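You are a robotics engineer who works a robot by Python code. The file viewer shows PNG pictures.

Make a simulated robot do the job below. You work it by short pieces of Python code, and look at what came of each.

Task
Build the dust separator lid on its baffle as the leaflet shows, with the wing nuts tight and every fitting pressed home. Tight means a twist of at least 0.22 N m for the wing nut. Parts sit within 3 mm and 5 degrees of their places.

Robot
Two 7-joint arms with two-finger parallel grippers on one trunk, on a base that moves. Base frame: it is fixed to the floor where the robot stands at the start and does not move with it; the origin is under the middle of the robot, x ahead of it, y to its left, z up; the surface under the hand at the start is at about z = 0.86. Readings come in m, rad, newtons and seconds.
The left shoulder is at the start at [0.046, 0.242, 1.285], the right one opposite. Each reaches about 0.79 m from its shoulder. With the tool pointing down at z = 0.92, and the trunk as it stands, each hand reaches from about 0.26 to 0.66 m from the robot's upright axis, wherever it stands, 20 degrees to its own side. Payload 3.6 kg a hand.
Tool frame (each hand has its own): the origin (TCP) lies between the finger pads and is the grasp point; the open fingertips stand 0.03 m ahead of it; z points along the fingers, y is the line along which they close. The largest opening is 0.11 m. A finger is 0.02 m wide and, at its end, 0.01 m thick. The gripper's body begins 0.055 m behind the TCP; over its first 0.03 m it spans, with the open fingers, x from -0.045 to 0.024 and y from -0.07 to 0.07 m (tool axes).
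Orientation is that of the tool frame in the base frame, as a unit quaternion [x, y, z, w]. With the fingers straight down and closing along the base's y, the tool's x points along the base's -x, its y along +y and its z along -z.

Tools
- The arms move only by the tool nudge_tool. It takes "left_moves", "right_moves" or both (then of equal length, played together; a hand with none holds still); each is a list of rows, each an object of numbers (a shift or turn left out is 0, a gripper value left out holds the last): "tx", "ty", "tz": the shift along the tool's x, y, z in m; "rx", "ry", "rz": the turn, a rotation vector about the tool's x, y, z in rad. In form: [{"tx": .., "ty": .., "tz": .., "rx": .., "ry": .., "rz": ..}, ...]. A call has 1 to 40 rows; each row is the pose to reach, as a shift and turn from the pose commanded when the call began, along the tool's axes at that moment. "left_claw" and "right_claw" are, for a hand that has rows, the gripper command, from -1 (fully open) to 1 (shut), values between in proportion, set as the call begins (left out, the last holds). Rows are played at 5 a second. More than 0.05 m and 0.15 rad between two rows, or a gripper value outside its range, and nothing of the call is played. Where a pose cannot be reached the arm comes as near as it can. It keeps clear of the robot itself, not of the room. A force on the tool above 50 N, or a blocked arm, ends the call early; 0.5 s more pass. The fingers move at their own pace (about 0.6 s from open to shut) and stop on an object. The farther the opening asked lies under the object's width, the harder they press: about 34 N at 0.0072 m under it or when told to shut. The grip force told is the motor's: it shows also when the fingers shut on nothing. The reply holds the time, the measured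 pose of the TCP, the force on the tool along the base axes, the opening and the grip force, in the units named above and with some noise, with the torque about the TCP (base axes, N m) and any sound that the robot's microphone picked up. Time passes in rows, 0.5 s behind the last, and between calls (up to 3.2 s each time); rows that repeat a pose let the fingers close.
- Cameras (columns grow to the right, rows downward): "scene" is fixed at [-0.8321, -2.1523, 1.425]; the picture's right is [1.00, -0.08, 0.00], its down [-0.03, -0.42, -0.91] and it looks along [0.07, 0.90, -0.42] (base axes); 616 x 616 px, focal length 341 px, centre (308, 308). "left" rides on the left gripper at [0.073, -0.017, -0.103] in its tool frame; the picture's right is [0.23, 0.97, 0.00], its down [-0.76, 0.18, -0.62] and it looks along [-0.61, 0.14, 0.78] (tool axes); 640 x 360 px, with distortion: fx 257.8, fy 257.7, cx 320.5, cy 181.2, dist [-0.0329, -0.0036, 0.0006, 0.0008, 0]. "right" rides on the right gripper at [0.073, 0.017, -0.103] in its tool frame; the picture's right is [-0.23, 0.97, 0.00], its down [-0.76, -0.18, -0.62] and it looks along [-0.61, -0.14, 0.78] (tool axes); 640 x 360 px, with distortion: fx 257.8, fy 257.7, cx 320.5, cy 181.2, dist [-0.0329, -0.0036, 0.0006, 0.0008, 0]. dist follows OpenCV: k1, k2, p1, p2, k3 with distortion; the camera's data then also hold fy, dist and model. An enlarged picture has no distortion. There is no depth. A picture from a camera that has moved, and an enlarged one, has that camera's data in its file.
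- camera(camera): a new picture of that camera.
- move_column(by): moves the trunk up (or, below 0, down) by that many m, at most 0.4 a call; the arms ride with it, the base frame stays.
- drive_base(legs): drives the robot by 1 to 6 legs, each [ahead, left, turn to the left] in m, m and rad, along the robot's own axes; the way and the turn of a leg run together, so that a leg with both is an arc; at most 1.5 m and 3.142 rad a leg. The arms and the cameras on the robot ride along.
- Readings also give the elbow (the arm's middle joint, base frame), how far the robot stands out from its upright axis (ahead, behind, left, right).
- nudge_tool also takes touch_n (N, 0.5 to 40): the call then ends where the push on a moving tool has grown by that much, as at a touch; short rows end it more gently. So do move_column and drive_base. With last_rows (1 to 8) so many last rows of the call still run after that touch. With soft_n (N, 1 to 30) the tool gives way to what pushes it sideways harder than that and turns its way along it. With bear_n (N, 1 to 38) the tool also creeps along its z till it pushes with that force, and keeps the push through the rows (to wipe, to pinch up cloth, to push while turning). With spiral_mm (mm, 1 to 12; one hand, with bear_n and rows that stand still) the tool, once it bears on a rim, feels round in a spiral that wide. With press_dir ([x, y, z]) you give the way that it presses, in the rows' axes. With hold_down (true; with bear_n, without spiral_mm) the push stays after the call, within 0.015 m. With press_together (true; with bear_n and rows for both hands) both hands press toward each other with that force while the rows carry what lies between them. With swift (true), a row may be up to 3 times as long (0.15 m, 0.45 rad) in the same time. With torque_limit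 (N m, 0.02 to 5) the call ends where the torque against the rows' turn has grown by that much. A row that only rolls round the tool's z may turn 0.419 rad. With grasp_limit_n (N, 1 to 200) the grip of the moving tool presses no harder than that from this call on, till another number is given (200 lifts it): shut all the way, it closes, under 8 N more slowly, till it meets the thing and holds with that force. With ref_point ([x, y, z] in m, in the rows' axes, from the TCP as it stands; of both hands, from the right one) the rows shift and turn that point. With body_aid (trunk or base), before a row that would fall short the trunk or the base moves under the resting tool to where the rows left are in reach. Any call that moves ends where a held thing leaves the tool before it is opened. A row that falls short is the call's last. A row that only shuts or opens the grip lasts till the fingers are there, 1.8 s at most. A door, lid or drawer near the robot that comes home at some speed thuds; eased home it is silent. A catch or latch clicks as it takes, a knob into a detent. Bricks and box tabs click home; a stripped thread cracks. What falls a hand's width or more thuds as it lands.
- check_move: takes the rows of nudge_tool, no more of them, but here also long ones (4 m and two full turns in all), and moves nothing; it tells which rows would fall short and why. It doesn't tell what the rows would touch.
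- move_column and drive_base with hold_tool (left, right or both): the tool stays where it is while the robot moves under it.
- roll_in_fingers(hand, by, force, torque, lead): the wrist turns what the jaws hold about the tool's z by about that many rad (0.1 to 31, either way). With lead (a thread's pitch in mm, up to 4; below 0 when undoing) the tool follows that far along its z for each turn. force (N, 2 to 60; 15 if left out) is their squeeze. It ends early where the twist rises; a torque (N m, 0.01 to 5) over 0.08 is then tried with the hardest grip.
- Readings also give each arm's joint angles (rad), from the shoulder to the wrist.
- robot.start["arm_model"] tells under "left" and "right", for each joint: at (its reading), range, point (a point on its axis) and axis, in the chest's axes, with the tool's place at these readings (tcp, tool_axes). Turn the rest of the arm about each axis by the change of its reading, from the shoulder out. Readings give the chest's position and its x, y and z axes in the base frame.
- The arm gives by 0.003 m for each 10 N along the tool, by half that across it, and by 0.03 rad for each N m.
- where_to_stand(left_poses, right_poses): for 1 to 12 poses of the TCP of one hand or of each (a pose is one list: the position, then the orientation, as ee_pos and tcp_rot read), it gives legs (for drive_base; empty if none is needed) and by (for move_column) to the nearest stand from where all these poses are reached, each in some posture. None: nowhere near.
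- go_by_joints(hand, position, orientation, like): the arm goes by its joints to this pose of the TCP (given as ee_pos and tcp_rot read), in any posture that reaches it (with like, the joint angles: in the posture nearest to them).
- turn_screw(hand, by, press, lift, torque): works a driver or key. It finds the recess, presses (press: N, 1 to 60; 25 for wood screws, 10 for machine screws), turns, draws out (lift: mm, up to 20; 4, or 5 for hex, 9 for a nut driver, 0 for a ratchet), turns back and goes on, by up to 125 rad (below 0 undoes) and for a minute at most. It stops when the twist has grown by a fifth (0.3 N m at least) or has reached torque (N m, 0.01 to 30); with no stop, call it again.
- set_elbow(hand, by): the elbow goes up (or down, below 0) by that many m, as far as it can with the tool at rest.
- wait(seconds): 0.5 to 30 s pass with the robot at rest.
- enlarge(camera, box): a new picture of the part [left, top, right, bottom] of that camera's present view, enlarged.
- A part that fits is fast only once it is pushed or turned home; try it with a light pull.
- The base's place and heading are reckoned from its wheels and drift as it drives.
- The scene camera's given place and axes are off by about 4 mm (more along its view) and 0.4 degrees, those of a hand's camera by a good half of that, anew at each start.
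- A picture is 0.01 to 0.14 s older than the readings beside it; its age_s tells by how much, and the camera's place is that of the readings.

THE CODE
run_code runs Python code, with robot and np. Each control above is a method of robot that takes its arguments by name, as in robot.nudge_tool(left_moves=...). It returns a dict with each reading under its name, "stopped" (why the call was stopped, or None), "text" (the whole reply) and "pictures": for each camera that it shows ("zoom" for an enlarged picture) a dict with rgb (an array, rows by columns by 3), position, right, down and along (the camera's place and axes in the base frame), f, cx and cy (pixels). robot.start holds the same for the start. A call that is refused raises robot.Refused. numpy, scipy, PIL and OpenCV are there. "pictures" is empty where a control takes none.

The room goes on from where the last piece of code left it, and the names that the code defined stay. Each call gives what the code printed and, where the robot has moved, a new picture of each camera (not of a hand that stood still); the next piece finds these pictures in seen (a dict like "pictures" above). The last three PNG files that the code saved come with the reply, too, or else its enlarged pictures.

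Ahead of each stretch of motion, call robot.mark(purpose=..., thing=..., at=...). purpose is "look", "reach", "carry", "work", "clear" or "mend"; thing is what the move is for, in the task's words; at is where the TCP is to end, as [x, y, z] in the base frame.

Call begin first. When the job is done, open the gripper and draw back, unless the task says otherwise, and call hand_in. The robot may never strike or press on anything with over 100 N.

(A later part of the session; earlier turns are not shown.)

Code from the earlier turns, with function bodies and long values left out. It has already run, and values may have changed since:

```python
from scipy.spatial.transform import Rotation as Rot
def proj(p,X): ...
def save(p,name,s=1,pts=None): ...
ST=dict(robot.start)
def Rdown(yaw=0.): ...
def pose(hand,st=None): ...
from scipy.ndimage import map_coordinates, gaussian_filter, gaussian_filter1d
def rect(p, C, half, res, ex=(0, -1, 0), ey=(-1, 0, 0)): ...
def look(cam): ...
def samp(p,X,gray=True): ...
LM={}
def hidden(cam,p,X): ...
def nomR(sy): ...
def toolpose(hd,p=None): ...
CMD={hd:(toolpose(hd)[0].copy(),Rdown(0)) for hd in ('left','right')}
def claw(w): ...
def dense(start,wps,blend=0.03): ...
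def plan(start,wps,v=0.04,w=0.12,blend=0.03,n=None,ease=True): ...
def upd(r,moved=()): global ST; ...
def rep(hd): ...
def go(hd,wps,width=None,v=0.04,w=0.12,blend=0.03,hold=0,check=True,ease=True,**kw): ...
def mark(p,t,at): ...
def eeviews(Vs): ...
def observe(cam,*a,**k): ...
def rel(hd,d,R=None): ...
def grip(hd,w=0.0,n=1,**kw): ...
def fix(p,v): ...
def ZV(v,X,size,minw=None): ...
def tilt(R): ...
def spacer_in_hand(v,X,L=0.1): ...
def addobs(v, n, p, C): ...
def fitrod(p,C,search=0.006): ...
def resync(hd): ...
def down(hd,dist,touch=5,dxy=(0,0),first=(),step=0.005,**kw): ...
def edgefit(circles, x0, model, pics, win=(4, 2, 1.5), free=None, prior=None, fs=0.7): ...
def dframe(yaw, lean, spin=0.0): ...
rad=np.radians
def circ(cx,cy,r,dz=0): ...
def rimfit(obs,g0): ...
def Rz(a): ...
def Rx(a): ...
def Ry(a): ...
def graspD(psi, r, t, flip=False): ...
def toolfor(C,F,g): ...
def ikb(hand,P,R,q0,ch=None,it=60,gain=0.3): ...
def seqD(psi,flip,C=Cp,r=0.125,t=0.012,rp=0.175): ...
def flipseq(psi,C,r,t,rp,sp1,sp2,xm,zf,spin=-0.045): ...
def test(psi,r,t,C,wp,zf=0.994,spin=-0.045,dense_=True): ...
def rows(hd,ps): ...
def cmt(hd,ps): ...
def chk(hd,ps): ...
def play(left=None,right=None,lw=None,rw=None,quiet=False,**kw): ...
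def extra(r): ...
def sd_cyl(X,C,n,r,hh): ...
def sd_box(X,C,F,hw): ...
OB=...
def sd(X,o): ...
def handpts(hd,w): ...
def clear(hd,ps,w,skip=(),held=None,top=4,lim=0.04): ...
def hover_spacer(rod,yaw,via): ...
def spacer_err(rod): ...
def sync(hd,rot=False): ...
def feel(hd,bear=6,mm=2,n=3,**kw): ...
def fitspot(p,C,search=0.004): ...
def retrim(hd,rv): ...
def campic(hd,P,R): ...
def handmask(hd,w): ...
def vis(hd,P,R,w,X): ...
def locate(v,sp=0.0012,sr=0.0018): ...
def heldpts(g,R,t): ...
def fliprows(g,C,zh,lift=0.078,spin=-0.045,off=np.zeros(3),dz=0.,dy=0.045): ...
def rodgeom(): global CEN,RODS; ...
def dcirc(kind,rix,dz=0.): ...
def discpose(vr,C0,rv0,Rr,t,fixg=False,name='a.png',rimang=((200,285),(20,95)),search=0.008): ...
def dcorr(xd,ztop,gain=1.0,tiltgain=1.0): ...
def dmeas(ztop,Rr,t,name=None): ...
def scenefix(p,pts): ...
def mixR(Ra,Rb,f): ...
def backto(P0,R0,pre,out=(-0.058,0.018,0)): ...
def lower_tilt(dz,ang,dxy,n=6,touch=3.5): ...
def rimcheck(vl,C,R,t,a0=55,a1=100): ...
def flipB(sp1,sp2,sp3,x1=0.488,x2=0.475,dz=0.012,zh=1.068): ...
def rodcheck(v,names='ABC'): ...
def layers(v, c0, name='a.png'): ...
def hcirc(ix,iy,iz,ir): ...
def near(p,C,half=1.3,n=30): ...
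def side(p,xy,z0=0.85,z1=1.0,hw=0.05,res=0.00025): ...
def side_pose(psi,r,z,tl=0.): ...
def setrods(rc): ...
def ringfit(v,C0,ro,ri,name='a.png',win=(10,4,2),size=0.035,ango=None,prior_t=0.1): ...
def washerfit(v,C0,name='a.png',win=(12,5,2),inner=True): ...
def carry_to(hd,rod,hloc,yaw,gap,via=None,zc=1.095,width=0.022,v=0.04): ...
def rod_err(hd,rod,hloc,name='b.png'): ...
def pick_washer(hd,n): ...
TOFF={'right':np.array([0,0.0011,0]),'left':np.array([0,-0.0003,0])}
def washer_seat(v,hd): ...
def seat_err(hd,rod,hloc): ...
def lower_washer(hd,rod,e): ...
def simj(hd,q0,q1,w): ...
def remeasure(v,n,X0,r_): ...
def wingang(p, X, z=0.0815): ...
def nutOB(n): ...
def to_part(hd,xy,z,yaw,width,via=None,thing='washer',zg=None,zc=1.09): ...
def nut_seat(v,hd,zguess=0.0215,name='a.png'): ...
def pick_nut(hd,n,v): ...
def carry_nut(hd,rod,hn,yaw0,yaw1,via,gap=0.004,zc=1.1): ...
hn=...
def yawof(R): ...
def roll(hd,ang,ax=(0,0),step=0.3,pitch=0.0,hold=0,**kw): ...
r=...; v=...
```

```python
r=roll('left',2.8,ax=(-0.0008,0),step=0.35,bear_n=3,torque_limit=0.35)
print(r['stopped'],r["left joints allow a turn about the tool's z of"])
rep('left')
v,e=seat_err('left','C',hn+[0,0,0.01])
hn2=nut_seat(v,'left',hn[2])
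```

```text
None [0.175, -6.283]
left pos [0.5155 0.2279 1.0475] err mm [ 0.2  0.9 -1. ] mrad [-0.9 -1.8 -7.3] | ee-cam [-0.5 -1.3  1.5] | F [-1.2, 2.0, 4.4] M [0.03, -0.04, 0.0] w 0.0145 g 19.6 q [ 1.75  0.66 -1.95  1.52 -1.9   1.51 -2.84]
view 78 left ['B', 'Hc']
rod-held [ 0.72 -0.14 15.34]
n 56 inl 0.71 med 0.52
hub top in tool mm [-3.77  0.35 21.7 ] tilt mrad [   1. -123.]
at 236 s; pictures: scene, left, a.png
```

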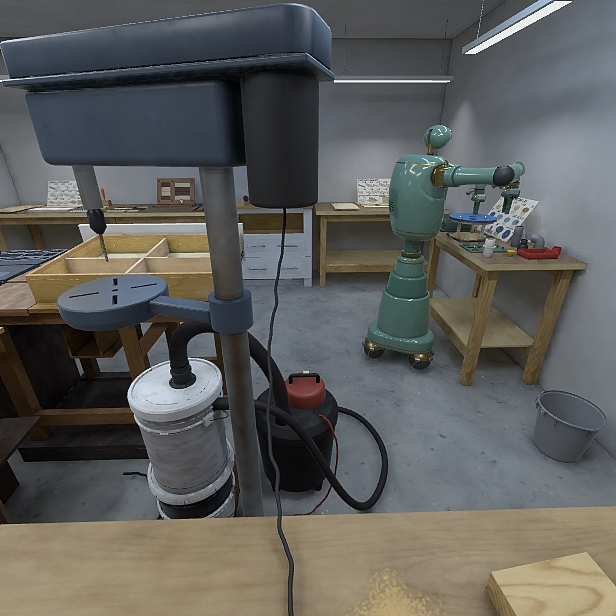

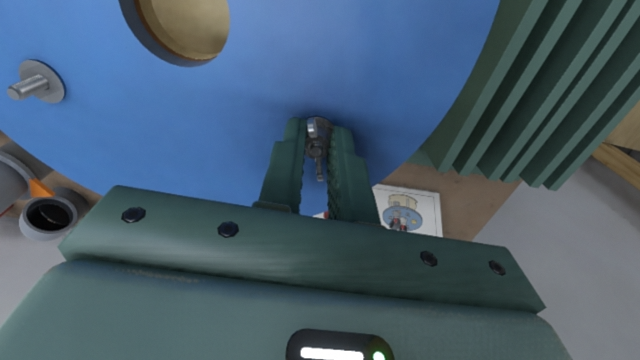

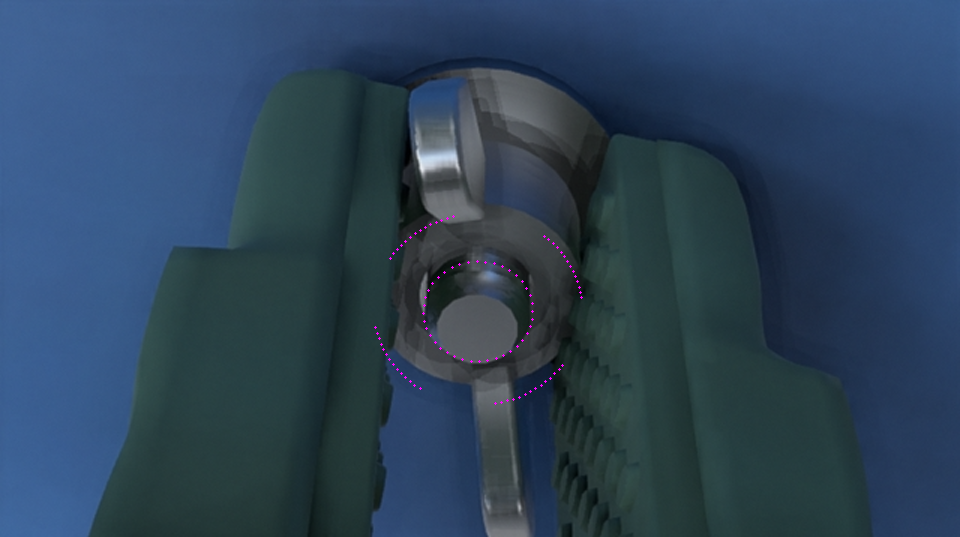

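```python
def spin(hd,ang,d=(0,0,0),step=0.41,first=True,ease=True):
    P,R=CMD[hd]; P=P+np.array(d,float); s=np.sign(ang); A=abs(ang)
    n=int(np.ceil(A/step+(1 if ease else 0))); w=np.ones(n)
    if ease and n>2: w[0]=w[-1]=0.5
    a=np.cumsum(w)/w.sum()*A
    return ([(P,R)] if first else [])+[(P,R@Rot.from_rotvec([0,0,s*t]).as_matrix()) for t in a]
sync('left')
dxy=LM['C']['X'][:2]-v['tP'][:2]; print(dxy*1000)
ps=spin('left',-6.18,d=(dxy[0]*0.6,dxy[1]*0.6,0))
print(len(ps),cmt('left',ps))
```

```text
[ 1.4808 -0.2193]
18 every row is in reach
at 236 s; pictures: scene
```

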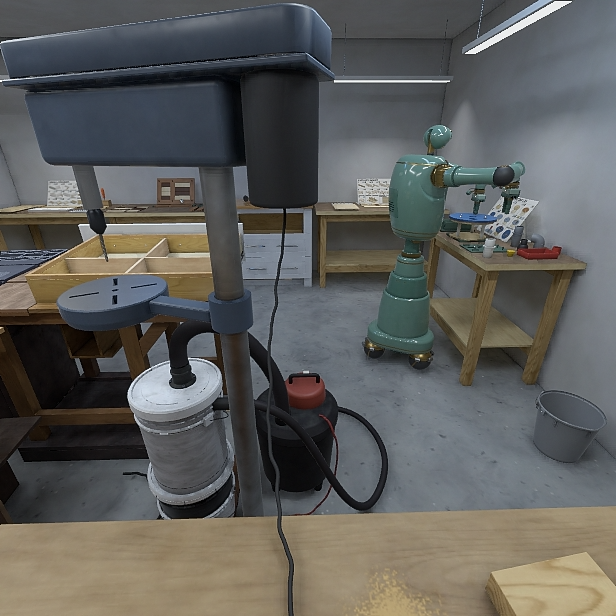

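```python
mark('work','wing nut',ps[-1][0])
r=play(left=ps,lw=0.050)
print(r["left joints allow a turn about the tool's z of"])
v=locate(observe('left',name=None,skip=()))
print('rod in tool',(v['tR'].T@(LM['C']['X']-v['tP'])*1000).round(2), 'yaw',np.degrees(yawof(v['tR'])))
p=ZV(v,LM['C']['X']+[0,0,-0.006],0.05); save(p,'a.png',1.5)
```

```text
left pos [0.5165 0.2277 1.0464] err mm [ 0.4  0.5 -1.9] mrad [-0.4 -0.7  5.8] | ee-cam [ 1.2 -0.2 -2.3] | F [0.5, -0.3, -0.5] M [-0.04, 0.04, -0.01] w 0.0502 g 0.0 q [ 1.24  0.65 -1.16  1.52 -2.62  2.11  3.02]
[6.283, 0.0]
view 79 left ['B', 'C', 'Hc']
rod in tool [ 0.27  0.41 14.62] yaw -10.018232078373451
at 241 s; pictures: scene, left, a.png
```

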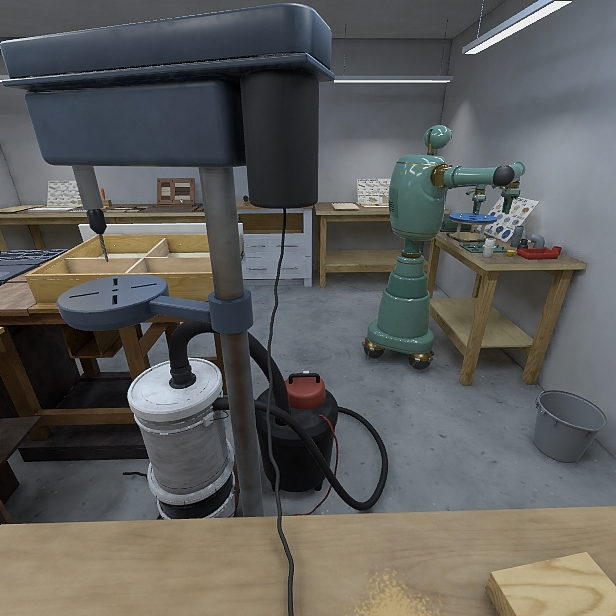

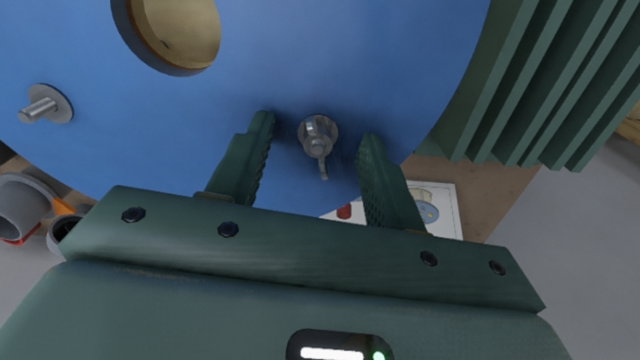

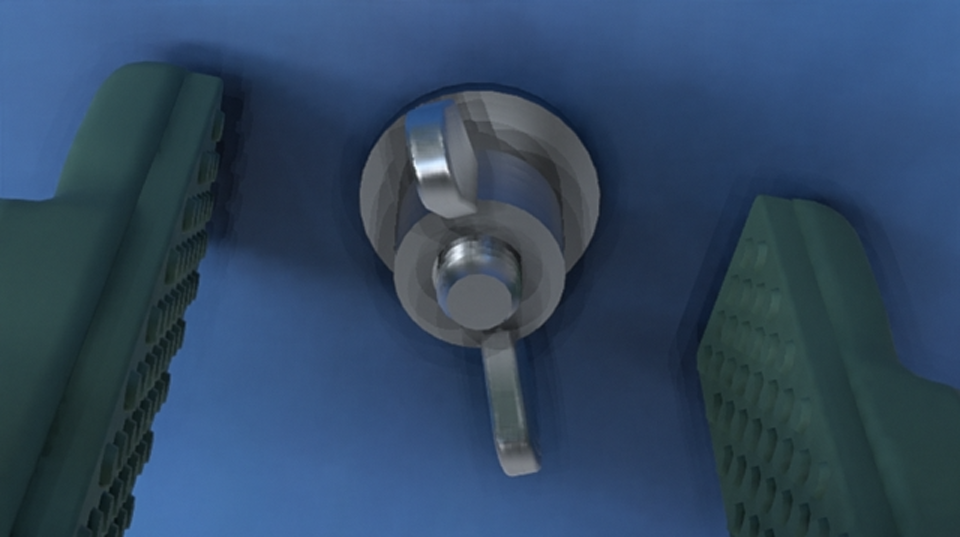

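```python
def nut_h(v,rod,zg,name='a.png'):
    X=LM[rod]['X']; p=ZV(v,np.r_[X[:2],zg],0.04)
    # scan the hub top's height on the rod's axis by edge strength
    cam=np.array(p['position']); a0=np.arctan2(*(cam-X)[1::-1])
    th=np.linspace(0,2*np.pi,120,endpoint=False); D=np.stack([np.cos(th),np.sin(th),0*th],1)
    zs=np.arange(zg-0.003,zg+0.003,0.00005); sc=[]
    for z in zs:
        C=np.r_[X[:2],z]; a=samp(p,C+0.0078*D); b=samp(p,C+0.0082*D)
        sc.append(np.nanmean(np.minimum(np.abs(a-b).sum(1),60)))
    z=zs[int(np.argmax(gaussian_filter1d(np.array(sc),2)))]
    if name: save(p,name,1.5,proj(p,np.r_[X[:2],z]+0.008*D)-0.5)
    print('hub top z %.4f gap to washer mm %.2f  = %.1f rad'%(z,(z-0.010-1.013)*1000,(z-1.023)/0.00125*2*np.pi)); return z
zt=nut_h(v,'C',1.026)
```

```text
hub top z 1.0266 gap to washer mm 3.60  = 18.1 rad
at 241 s; pictures: a.png
```

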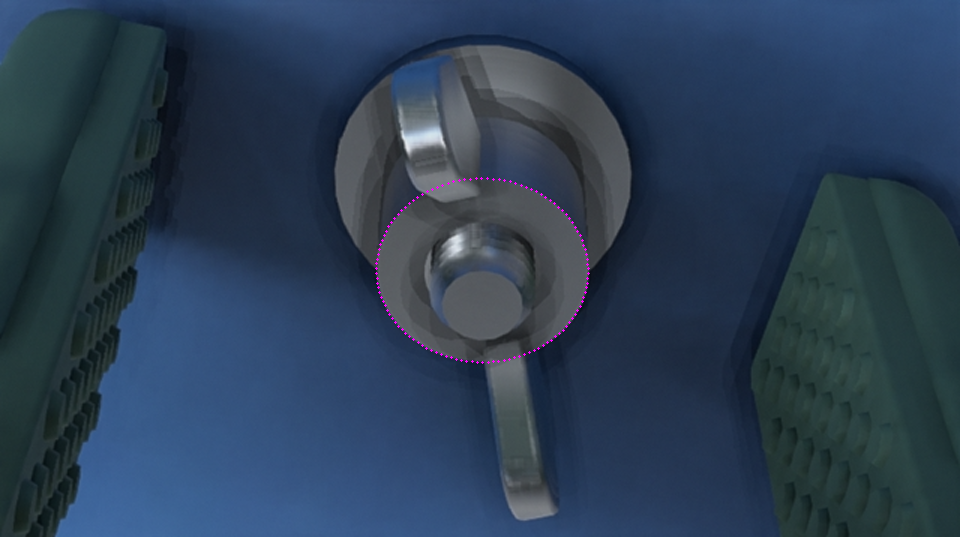

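```python
ps=spin('left',6.27)
assert chk('left',ps)
r=play(left=ps,lw=0.019,torque_limit=0.25); print(r['stopped'])
v=locate(observe('left',name=None,skip=()))
print('rod in tool',(v['tR'].T@(LM['C']['X']-v['tP'])*1000).round(2), 'yaw',np.degrees(yawof(v['tR'])))
zt=nut_h(v,'C',1.0255)
```

```text
left pos [0.5163 0.2274 1.0454] err mm [ 0.2  0.2 -2.9] mrad [ 1.3 -3.4 -1.7] | ee-cam [ 0.9  0.3 -1.6] | F [-0.6, 0.2, -0.5] M [0.02, 0.05, 0.03] w 0.0189 g 1.1 q [ 1.77  0.65 -1.97  1.52 -1.88  1.49 -2.92]
None
view 80 left ['B', 'C', 'Hc']
rod in tool [-0.09  0.31 14.03] yaw -9.636231691710442
hub top z 1.0255 gap to washer mm 2.45  = 12.3 rad
at 245 s; pictures: scene, left, a.png
```

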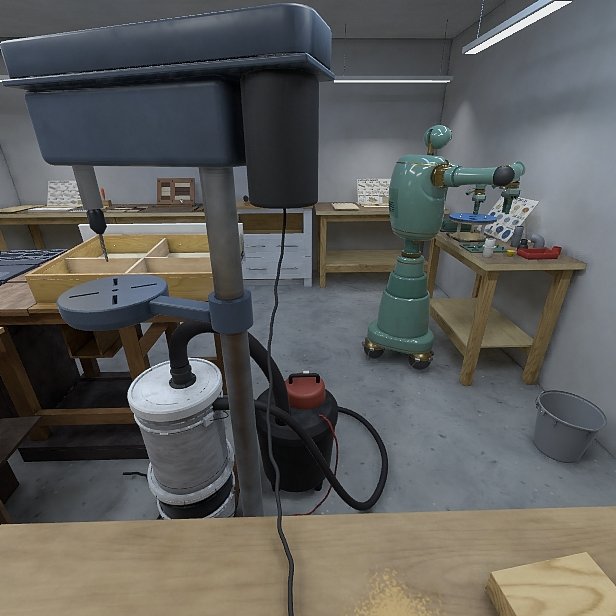

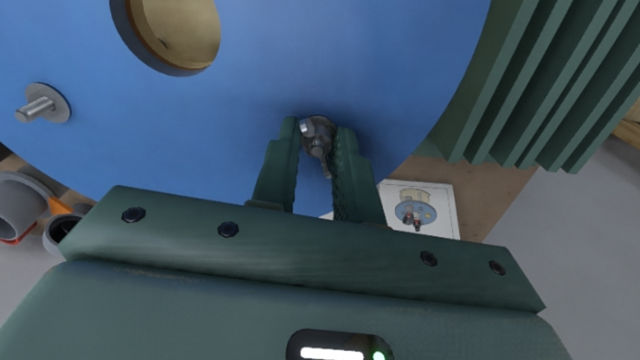

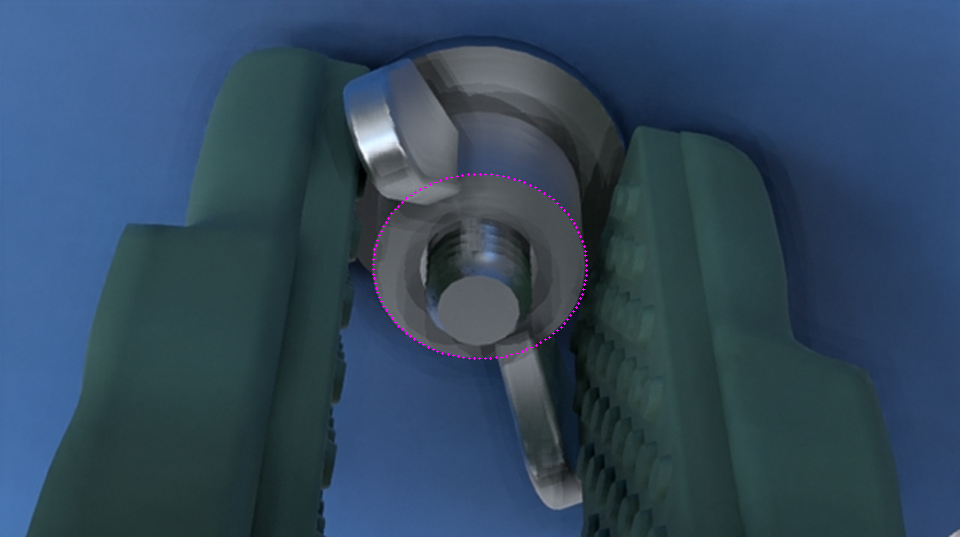

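```python
def stroke(hd,ang=6.27,d=(0,0,0),fw=None,step=0.41,tl=0.25):
    ps=spin(hd,-ang,d=d); assert chk(hd,ps); play(**{hd:ps,hd[0]+'w':0.050},quiet=True)
    ps=spin(hd,fw or ang,step=step); r=play(**{hd:ps,hd[0]+'w':0.019},torque_limit=tl); return r
def nutlook(hd,rod,zg):
    v=locate(observe(hd,name=None,skip=()))
    print('rod in tool',(v['tR'].T@(LM[rod]['X']-v['tP'])*1000).round(2), 'yaw',np.degrees(yawof(v['tR'])).round(1))
    return v,nut_h(v,rod,zg)
r=stroke('left',d=(0,0,0.0015)); print(r['stopped'])
v,zt=nutlook('left','C',1.0243)
```

```text
left pos [0.5149 0.2288 1.0468] err mm [-1.2  1.6 -2.9] mrad [-1.9  3.3 -5. ] | ee-cam [ 0.9 -2.3 -1.2] | F [-0.9, 0.5, -1.4] M [0.01, 0.04, 0.04] w 0.0187 g 1.1 q [ 1.77  0.65 -1.97  1.51 -1.87  1.5  -2.93]
None
view 81 left ['B', 'C', 'Hc']
rod in tool [-0.28  0.3  15.99] yaw -9.9
hub top z 1.0240 gap to washer mm 1.00  = 5.0 rad
at 254 s; pictures: scene, a.png
```

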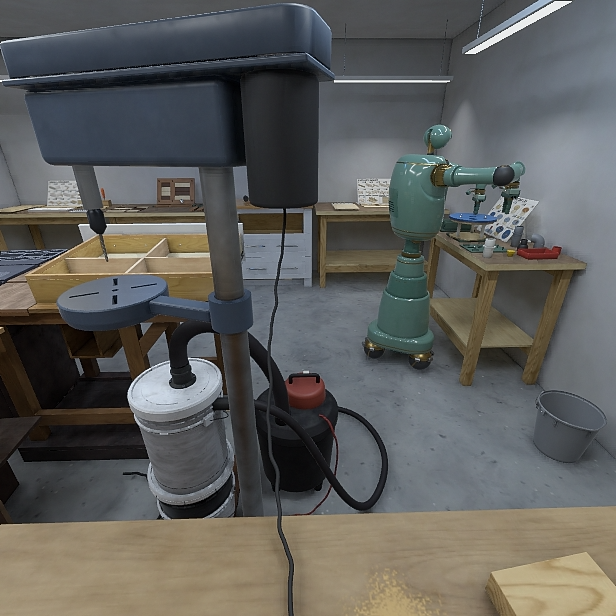

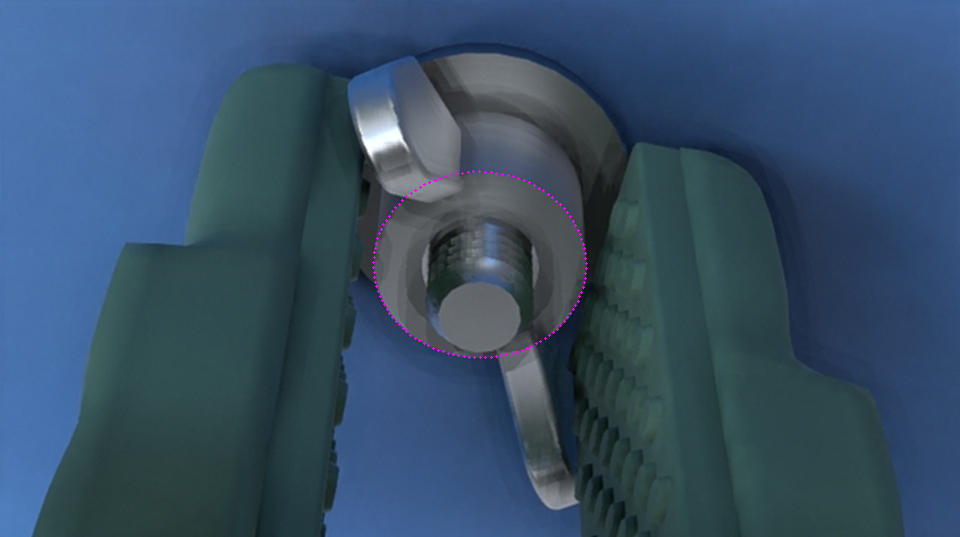

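```python
def spinv(hd,angs,first=True):
    P,R=CMD[hd]
    return ([(P,R)] if first else [])+[(P,R@Rot.from_rotvec([0,0,t]).as_matrix()) for t in angs]
def after_stop(hd):
    P,R=toolpose(hd,look(hd)); Pe,Re=pose(hd); CMD[hd]=(CMD[hd][0],Rdown(yawof(Re)))
ps=spin('left',-6.27); assert chk('left',ps); play(left=ps,lw=0.05,quiet=True)
y0=yawof(CMD['left'][1])
angs=np.cumsum([0.2]+[0.4]*6+[0.3,0.2]+[0.14]*22); print(angs[-1],len(angs))
r=play(left=spinv('left',angs),lw=0.019,torque_limit=0.12,grasp_limit_n=13,quiet=True); print(r['text'])
after_stop('left'); print('turned',(y0-yawof(CMD['left'][1]))%(2*np.pi))
v,zt=nutlook('left','C',1.0232)
```

```text
6.179999999999995 31
time_s: 269.0
left_ee_pos: [0.5167, 0.2265, 1.0468]
left_tcp_rot: [0.036, 0.999, 0.0, 0.001]
left_wrist_force: [3.2, 0.6, 0.3]
left_moment: [-0.02, -0.14, 0.08]
left_width: 0.0193
left_finger_force: 1.4
left_joint angles: [1.77, 0.656, -1.963, 1.525, -1.887, 1.501, -2.82]
left_elbow: [0.304, 0.411, 1.3229]
right_ee_pos: [0.3892, -0.301, 1.1377]
right_tcp_rot: [0.101, 0.995, 0.002, -0.002]
right_wrist_force: [-0.2, 0.8, 0.5]
right_moment: [0.03, -0.01, 0.0]
right_width: 0.034
right_finger_force: 0.0
right_joint angles: [1.77, 1.159, -1.62, 2.094, -2.126, 1.96, -2.646]
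right_elbow: [0.194, -0.5153, 1.315]
left joints allow a turn about the tool's z of: [0.175, -6.283]
trunk travel left (down, up): [-0.412, 0.351]
robot x, y, heading: [-0.001, 0.0036, 0.001]
stands out: [0.568, 0.281, 0.487, 0.582]
chest position: [0.0244, 0.0007, 1.299]
chest axes: [[0.9977, 0.0, -0.0671], [0.0, 1.0, 0.0001], [0.0671, -0.0001, 0.9977]]
turned 6.1752951894703925
view 82 left ['B', 'C', 'Hc']
rod in tool [-0.23  0.19 15.98] yaw -4.1
hub top z 1.0231 gap to washer mm 0.10  = 0.5 rad
at 269 s; pictures: scene, left, a.png
```

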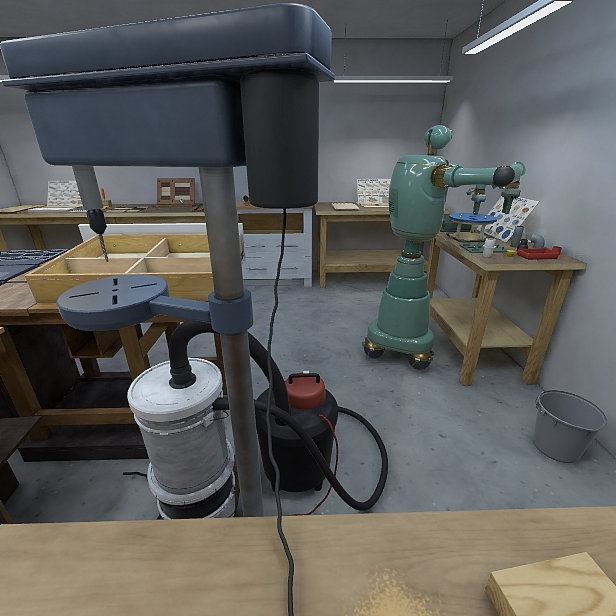

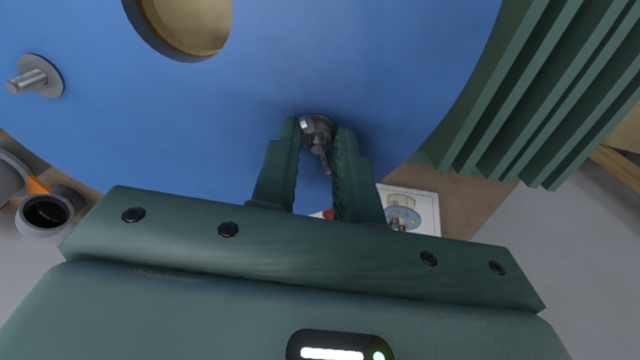

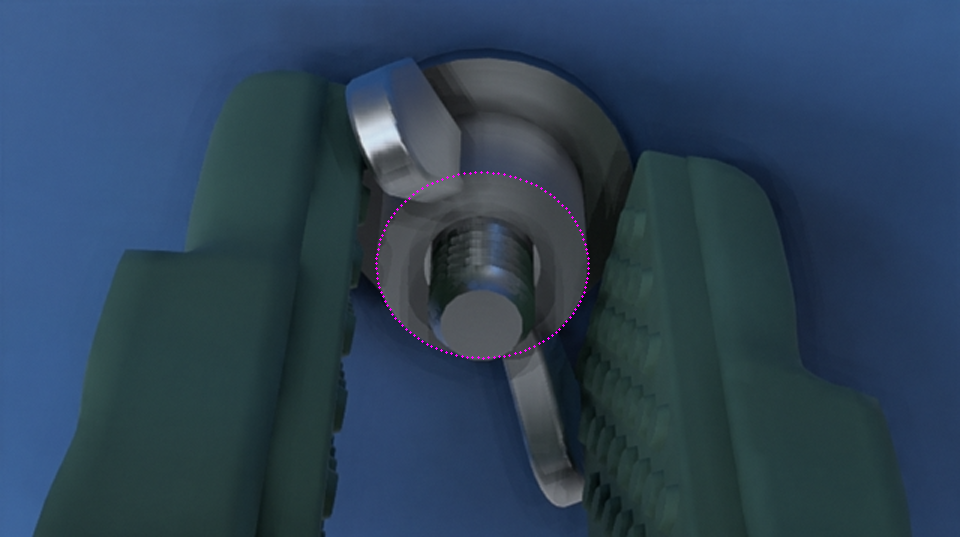

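```python
ps=spin('left',-3.2); assert chk('left',ps); play(left=ps,lw=0.05,quiet=True)
y0=yawof(CMD['left'][1])
angs=np.cumsum([0.08]*38)
r=play(left=spinv('left',angs),lw=0.018,torque_limit=0.28,grasp_limit_n=16,quiet=True); print(r['text'][:700])
after_stop('left'); print('turned',(y0-yawof(CMD['left'][1]))%(2*np.pi))
v,zt=nutlook('left','C',1.0228)
```

```text
>> ['stopped in row 35 (left hand): the torque grew by the amount asked; the commanded pose is now the measured one']
time_s: 280.7
left_ee_pos: [0.5161, 0.2271, 1.0465]
left_tcp_rot: [-0.294, 0.956, -0.002, 0.001]
left_wrist_force: [1.0, -1.0, -0.5]
left_moment: [0.05, -0.03, 0.05]
left_width: 0.0186
left_finger_force: 2.2
left_joint angles: [1.724, 0.67, -1.897, 1.52, -1.943, 1.548, -2.171]
left_elbow: [0.3045, 0.4142, 1.3119]
right_ee_pos: [0.3889, -0.3012, 1.1377]
right_tcp_rot: [0.101, 0.995, 0.002, -0.002]
right_wrist_force: [0.0, 0.6, -0.6]
right_moment: [0.0, -0.02, 0.01]
right_width: 0.034
right_finger_force: 0.1
right_joint angles: [1.766, 1.159, -1.621, 2.094, -2.126, 1.957, -2.644]
right_elbow: [0.194, -0.5182, 1.3147]
left joints allow a turn about the tool's z of: [0.873, -5.585]
trunk travel 
turned 2.5312535747041056
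view 83 left ['C']
rod in tool [ 0.98 -0.64 15.85] yaw 34.2
hub top z 1.0226 gap to washer mm -0.45  = -2.3 rad
at 281 s; pictures: scene, left, a.png
```

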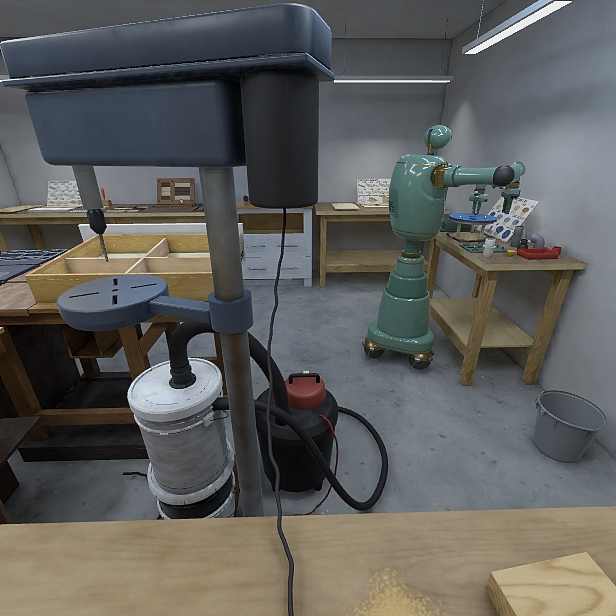

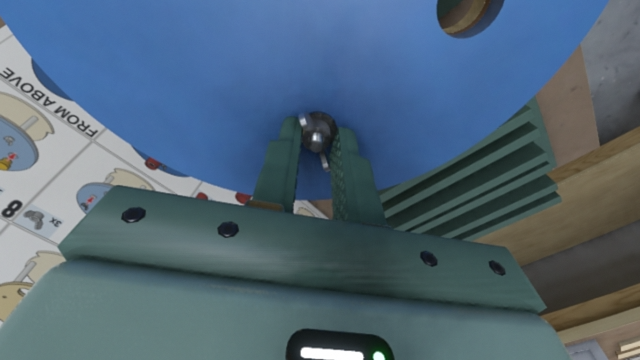

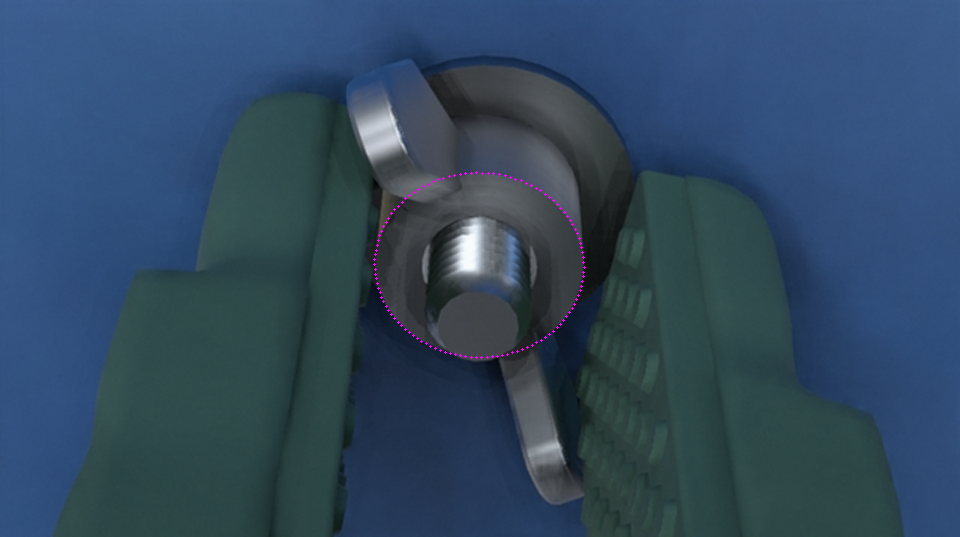

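```python
angs=[0.03,0.06,0.09,0.12,0.12,0.12]
r=play(left=spinv('left',angs,first=False),torque_limit=0.4,quiet=True); print(r['stopped'],r['left_moment'],r['left_wrist_force'],r['left_width'],r['left_finger_force'],np.degrees(yawof(pose('left')[1])))
v,zt=nutlook('left','C',1.0228)
```

```text
None [0.03, -0.03, 0.15] [1.1, 3.0, 0.1] 0.0198 6.0 27.65569644526204
view 84 left ['C']
rod in tool [ 0.45 -0.53 16.87] yaw 27.8
hub top z 1.0224 gap to washer mm -0.65  = -3.3 rad
at 283 s; pictures: scene, left, a.png
```

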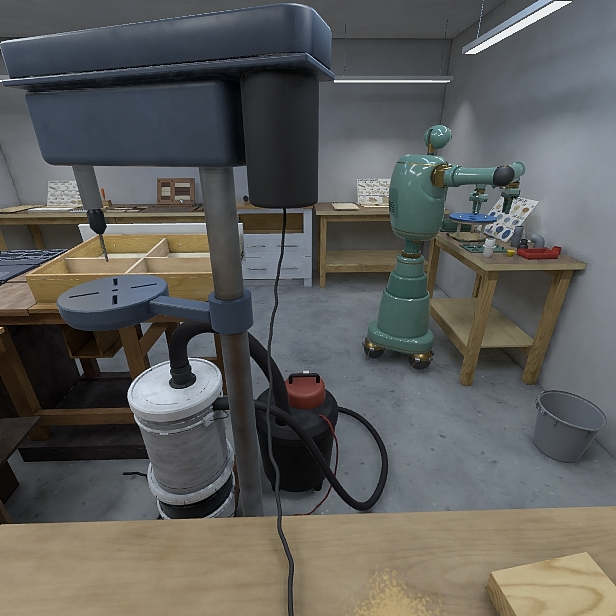

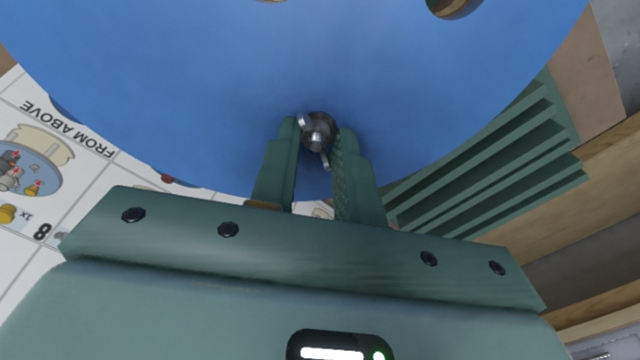

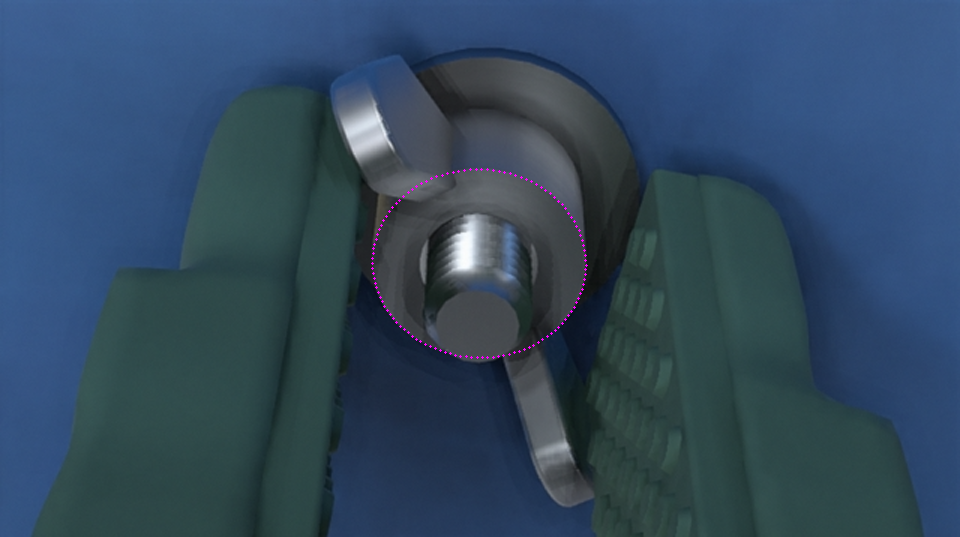

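```python
def wing_head(v,rod,zt,name=None):
    # heading of the wings from a view rectified at wing-top height
    X=LM[rod]['X']; p=ZV(v,np.r_[X[:2],zt+0.005],0.05)
    im=rect(p,np.r_[X[:2],zt+0.008],0.025,0.0001)
    return np.ascontiguousarray(im)
im0=wing_head(v,'C',1.0226)
angs=[0.03,0.06,0.09,0.12,0.15,0.15,0.15]
r=play(left=spinv('left',angs,first=False),lw=0.015,torque_limit=0.3,quiet=True); print(r['stopped'],r['left_moment'],r['left_wrist_force'],r['left_width'],r['left_finger_force'],np.degrees(yawof(pose('left')[1])))
v,zt=nutlook('left','C',1.0228)
im1=wing_head(v,'C',1.0226)
save(np.hstack([im0,im1]),'b.png')
```

```text
>> ['stopped in row 3 (left hand): the torque grew by the amount asked; the commanded pose is now the measured one']
stopped in row 3 (left hand): the torque grew by the amount asked; the commanded pose is now the measured one [0.01, -0.03, 0.45] [2.2, -0.4, -0.6] 0.0189 15.5 26.710784279730238
view 85 left ['C']
rod in tool [ 0.79 -0.42 15.99] yaw 26.7
hub top z 1.0226 gap to washer mm -0.40  = -2.0 rad
at 284 s; pictures: scene, a.png, b.png
```

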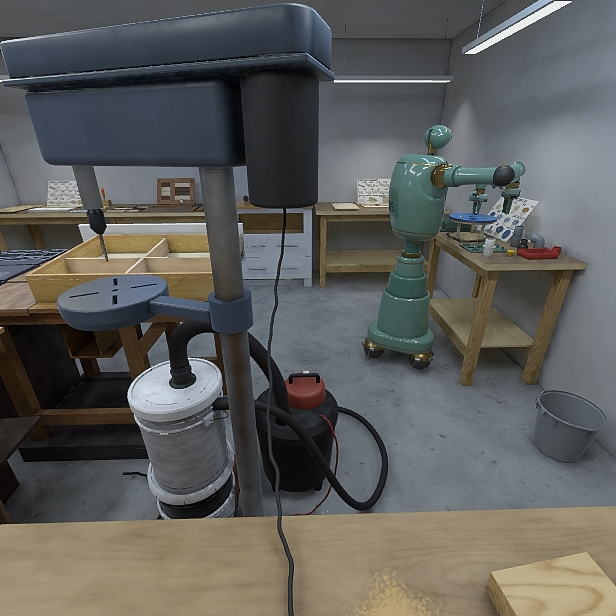

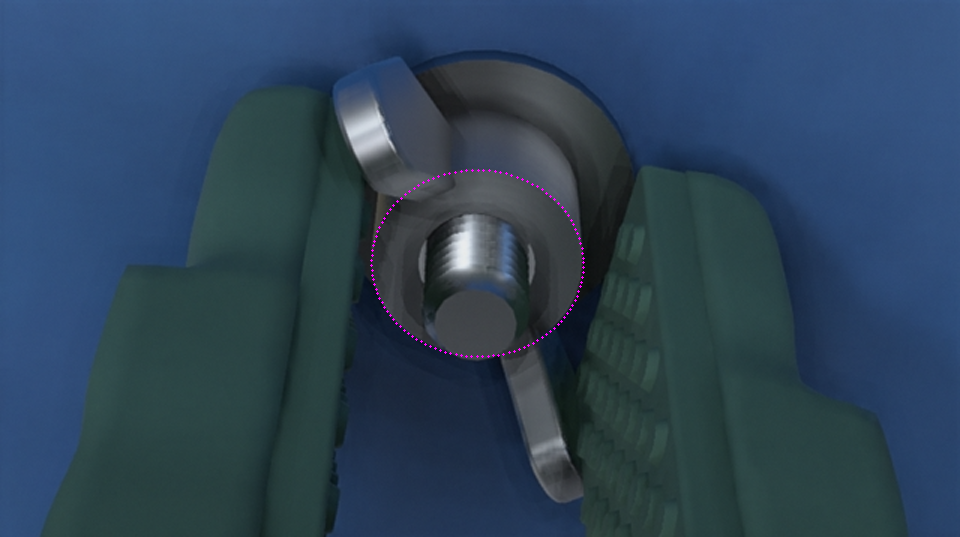

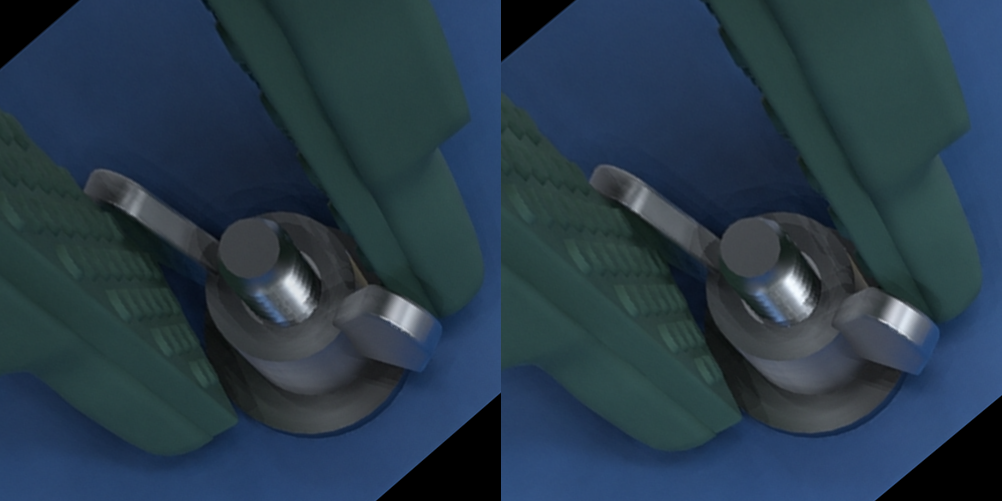

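```python
print(OB.keys()); print({k:(l['X'].round(4),l.get('on',True)) for k,l in LM.items()})
after_stop('left')
P0,R0=CMD['left']
psL=[(P0,R0)]+plan(CMD['left'],[(P0+[0,0,0.05],R0),(np.array([0.45,0.33,1.14]),R0),(np.array([0.40,0.40,1.15]),R0)],v=0.035)
yaw=rad(102-180); R=Rdown(yaw); xy=LM['N2']['X'][:2]; z=0.925
P1,R1=CMD['right']
psR=plan(CMD['right'],[(np.r_[xy+[0,-0.01],1.03],R),(np.r_[xy,z+0.03],R)],blend=0.04,v=0.035)[:-1]+[(np.r_[xy,z+dz],R) for dz in (0.022,0.012,0.005,0.001,0,0)]
print(len(psL),len(psR)); clear('right',psR,0.028,skip=('bench',),lim=0.08); print(cmt('left',psL),cmt('right',psR))
```

```text
dict_keys(['bench', 'rack', 'leaflet', 'baffle', 'rodA', 'rodB', 'rodC', 'white', 'grey', 'black', 'tray', 'spC', 'spB', 'spA', 'ply', 'blue', 'N2', 'N2h', 'N3', 'N3h'])
{'W1': (array([ 0.4597, -0.0826,  0.871 ]), False), 'W2': (array([ 0.4574, -0.1321,  0.871 ]), False), 'W3': (array([ 0.4511, -0.1958,  0.871 ]), False), 'S1': (array([ 0.5017, -0.0722,  0.9691]), False), 'S2': (array([ 0.4993, -0.132 ,  0.969 ]), False), 'S3': (array([ 0.4969, -0.192 ,  0.9691]), False), 'N1': (array([ 0.388 , -0.0814,  0.8789]), False), 'N2': (array([ 0.3809, -0.1325,  0.8789]), True), 'N3': (array([ 0.3393, -0.1581,  0.879 ]), True), 'A': (array([0.3692, 0.1427, 1.031 ]), True), 'B': (array([0.503 , 0.0735, 1.0311]), True), 'C': (array([0.5161, 0.2281, 1.0311]), True), 'P1': (array([0.4037, 0.0074, 0.861 ]), True), 'P2': (array([0.4867, 0.001 , 0.861 ]), True), 'P3': (array([0.5033, 0.3125, 0.861 ]), True), 'P4': (array([ 0.7012, -0.015 ,  0.8611]), False), 'P5': (array([ 0.3506, -0.2405,  0.861 ]), True), 'P6': (array([ 0.3558, -0.2574,  0.861 ]), True), 'P7': (array([ 0.4588, -0.2887,  0.8611]), True), 'P8': (array([ 0.457 , -0.2622,  0.861 ]), True), 'Hc': (array([0.4611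, 0.1539, 1.0111]), True), 'Hi': (array([0.4188, 0.0723, 1.0111]), True), 'Hp': (array([0.4191, 0.2278, 1.0111]), True)}
11 19
clearance [('N2', 'finger', 14, 17), ('N3', 'finger', 15, 17), ('N2h', 'finger', 17, 17), ('N3h', 'finger', 22, 17)]
every row is in reach every row is in reach
at 284 s; pictures: scene
```

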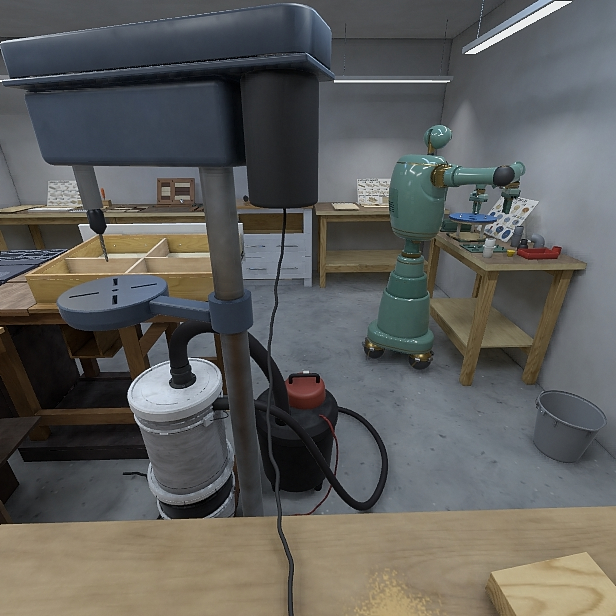

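```python
clear('right',psR,0.028,skip=('bench','N2','N3','N2h','N3h'),lim=0.08)
psL=[(P0,R0)]*3+plan(CMD['left'],[(P0+[0,0,0.05],R0),(np.array([0.45,0.33,1.14]),R0),(np.array([0.40,0.40,1.15]),R0)],v=0.035,n=14); psL+=[psL[-1]]*(len(psR)-len(psL))
mark('reach','wing nut',np.r_[xy,0.9003])
r=play(left=psL,right=psR,lw=0.04,rw=0.028)
v=locate(observe('right',name=None))
print('nut in tool',((v['tR'].T@(LM['N2']['X']-v['tP'])-TOFF['right'])*1000).round(2))
p=ZV(v,LM['N2']['X'],0.05); save(p,'a.png',1.5,proj(p,LM['N2']['X'])-0.5)
print('wing',np.degrees(wingang(p,LM['N2']['X'])))
```

```text
clearance [('blue', 'camera', 47, 17), ('ply', 'camera', 66, 17)]
left pos [0.4018 0.4017 1.1481] err mm [ 1.8  1.7 -1.9] mrad [-0.1 -1.4 -8.3] | ee-cam [-0.7 -0.9 -0.7] | F [0.3, -0.4, 0.1] M [-0.02, 0.02, 0.02] w 0.0397 g 0.0 q [ 2.14  1.3  -2.03  1.92 -2.05  1.88 -2.7 ]
right pos [ 0.3773 -0.1337  0.9233] err mm [-3.6 -1.2 -1.7] mrad [ 4.5 -0.9 -3.3] | ee-cam [0.8 1.2 0.6] | F [-0.4, -0.1, -0.6] M [-0.02, 0.01, 0.02] w 0.0278 g 0.1 q [ 1.16  0.62 -1.6   1.9  -2.55  1.69 -0.97]
view 86 right ['N2']
nut in tool [-0.33  2.96 44.12]
wing 103.5
at 288 s; pictures: scene, right, left, a.png
```

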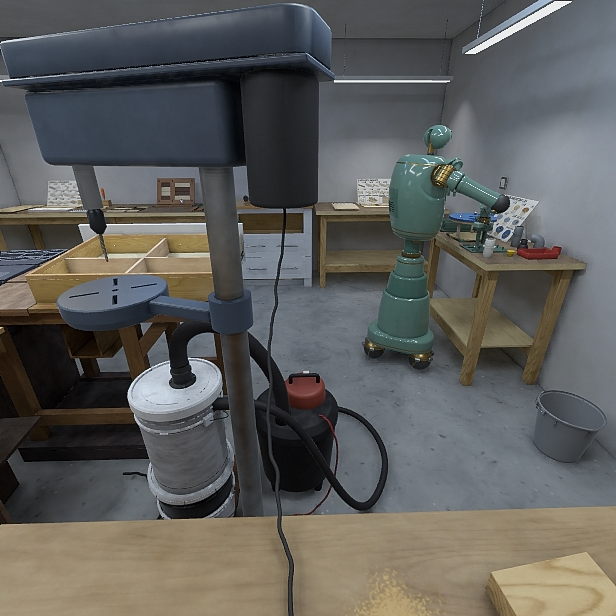

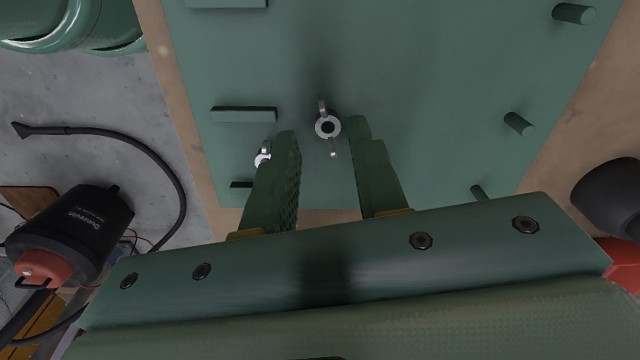

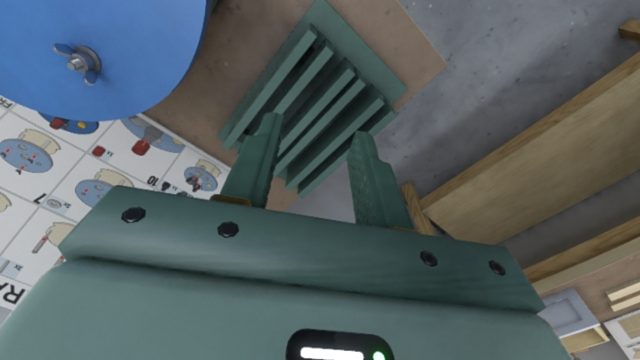

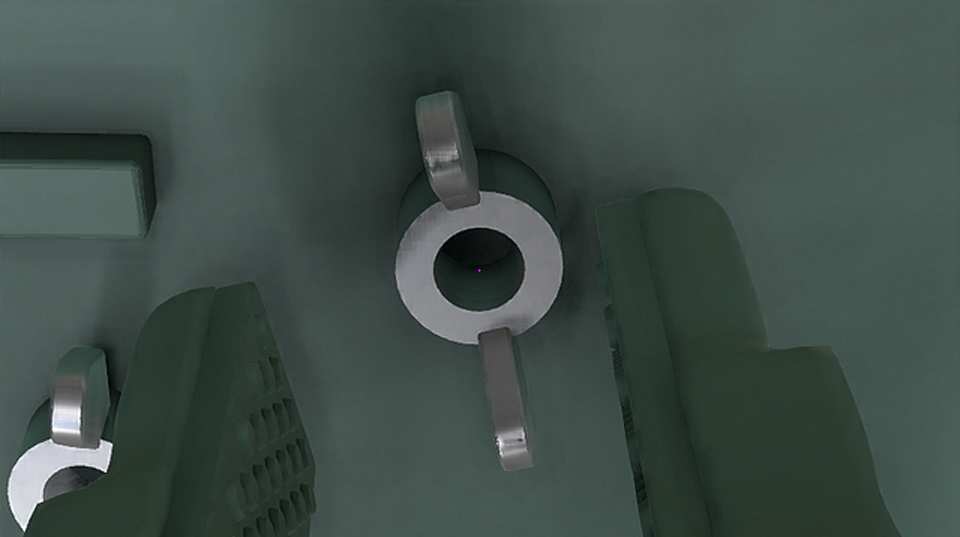

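```python
hn=pick_nut('right','N2',v)
```

```text
right pos [ 0.3809 -0.131   0.9015] err mm [-2.1  1.2 -0.8] mrad [ 3.3  1.5 -1.8] | ee-cam [-0.3 -0.2 -1.2] | F [0.9, 0.1, 1.4] M [0.01, 0.04, 0.0] w 0.0151 g 17.5 q [ 1.12  0.6  -1.61  1.84 -2.57  1.64 -0.97]
view 87 right []
n 93 inl 0.65 med 0.54
hub top in tool mm [-0.78  1.15 21.25] tilt mrad [  1. -14.]
at 290 s; pictures: scene, right, a.png
```

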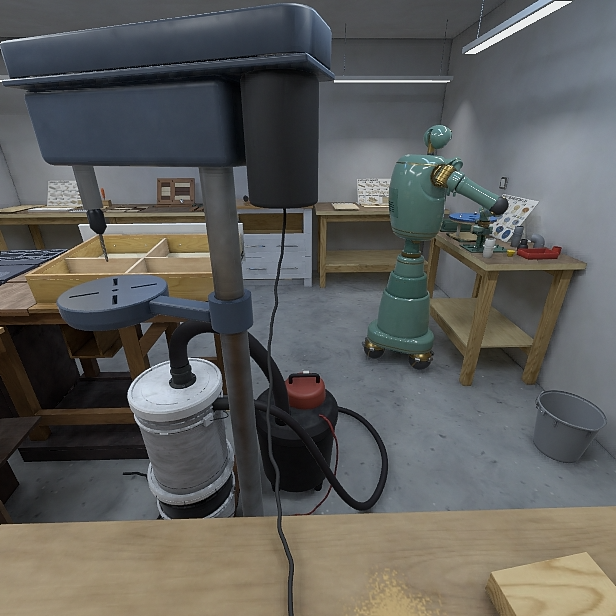

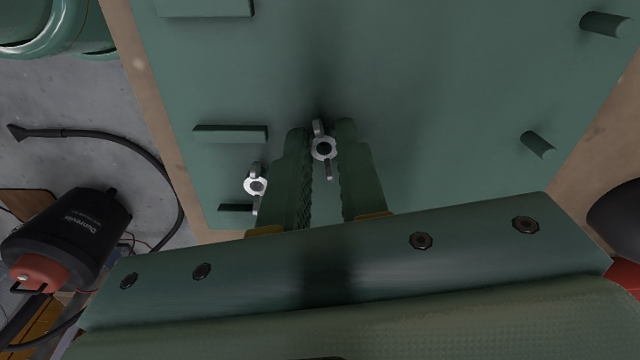

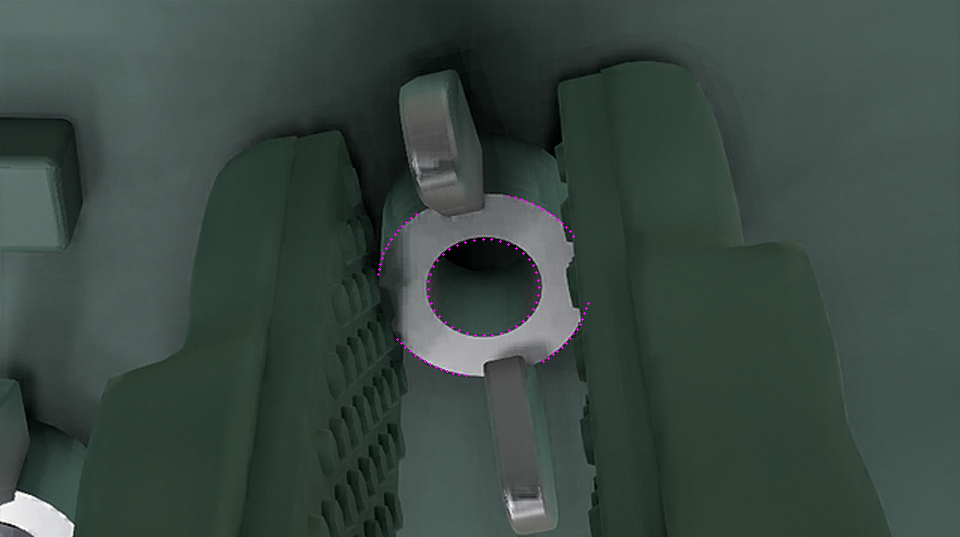

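```python
carry_nut('right','B',hn,rad(-78),0.25,via=(0.42,-0.07))
print(ST.get("right joints allow a turn about the tool's z of"))
v,e=seat_err('right','B',hn+[0,0,0.01])
p=ZV(v,LM['B']['X']+[0,0,0.003],0.05); save(p,'a.png',1.5)
```

```text
clearance [('rodB', 'finger', 6, 18), ('N3', 'finger', 22, 0), ('N3h', 'finger', 23, 0), ('blue', 'finger', 25, 18)]
21
right pos [0.5012 0.0721 1.0634] err mm [-1.3 -0.1 -3. ] mrad [ 2.4  5.  -1.4] | ee-cam [ 0.3 -1.   1.5] | F [-0.5, 0.1, 0.3] M [-0.01, 0.0, -0.03] w 0.0151 g 17.5 q [ 1.61 -0.13 -1.7   0.98 -2.05  1.74 -2.82]
[6.109, -0.175]
view 88 right ['C', 'Hc']
rod-held [ 0.18 -0.55 -2.01]
at 295 s; pictures: scene, right, a.png
```

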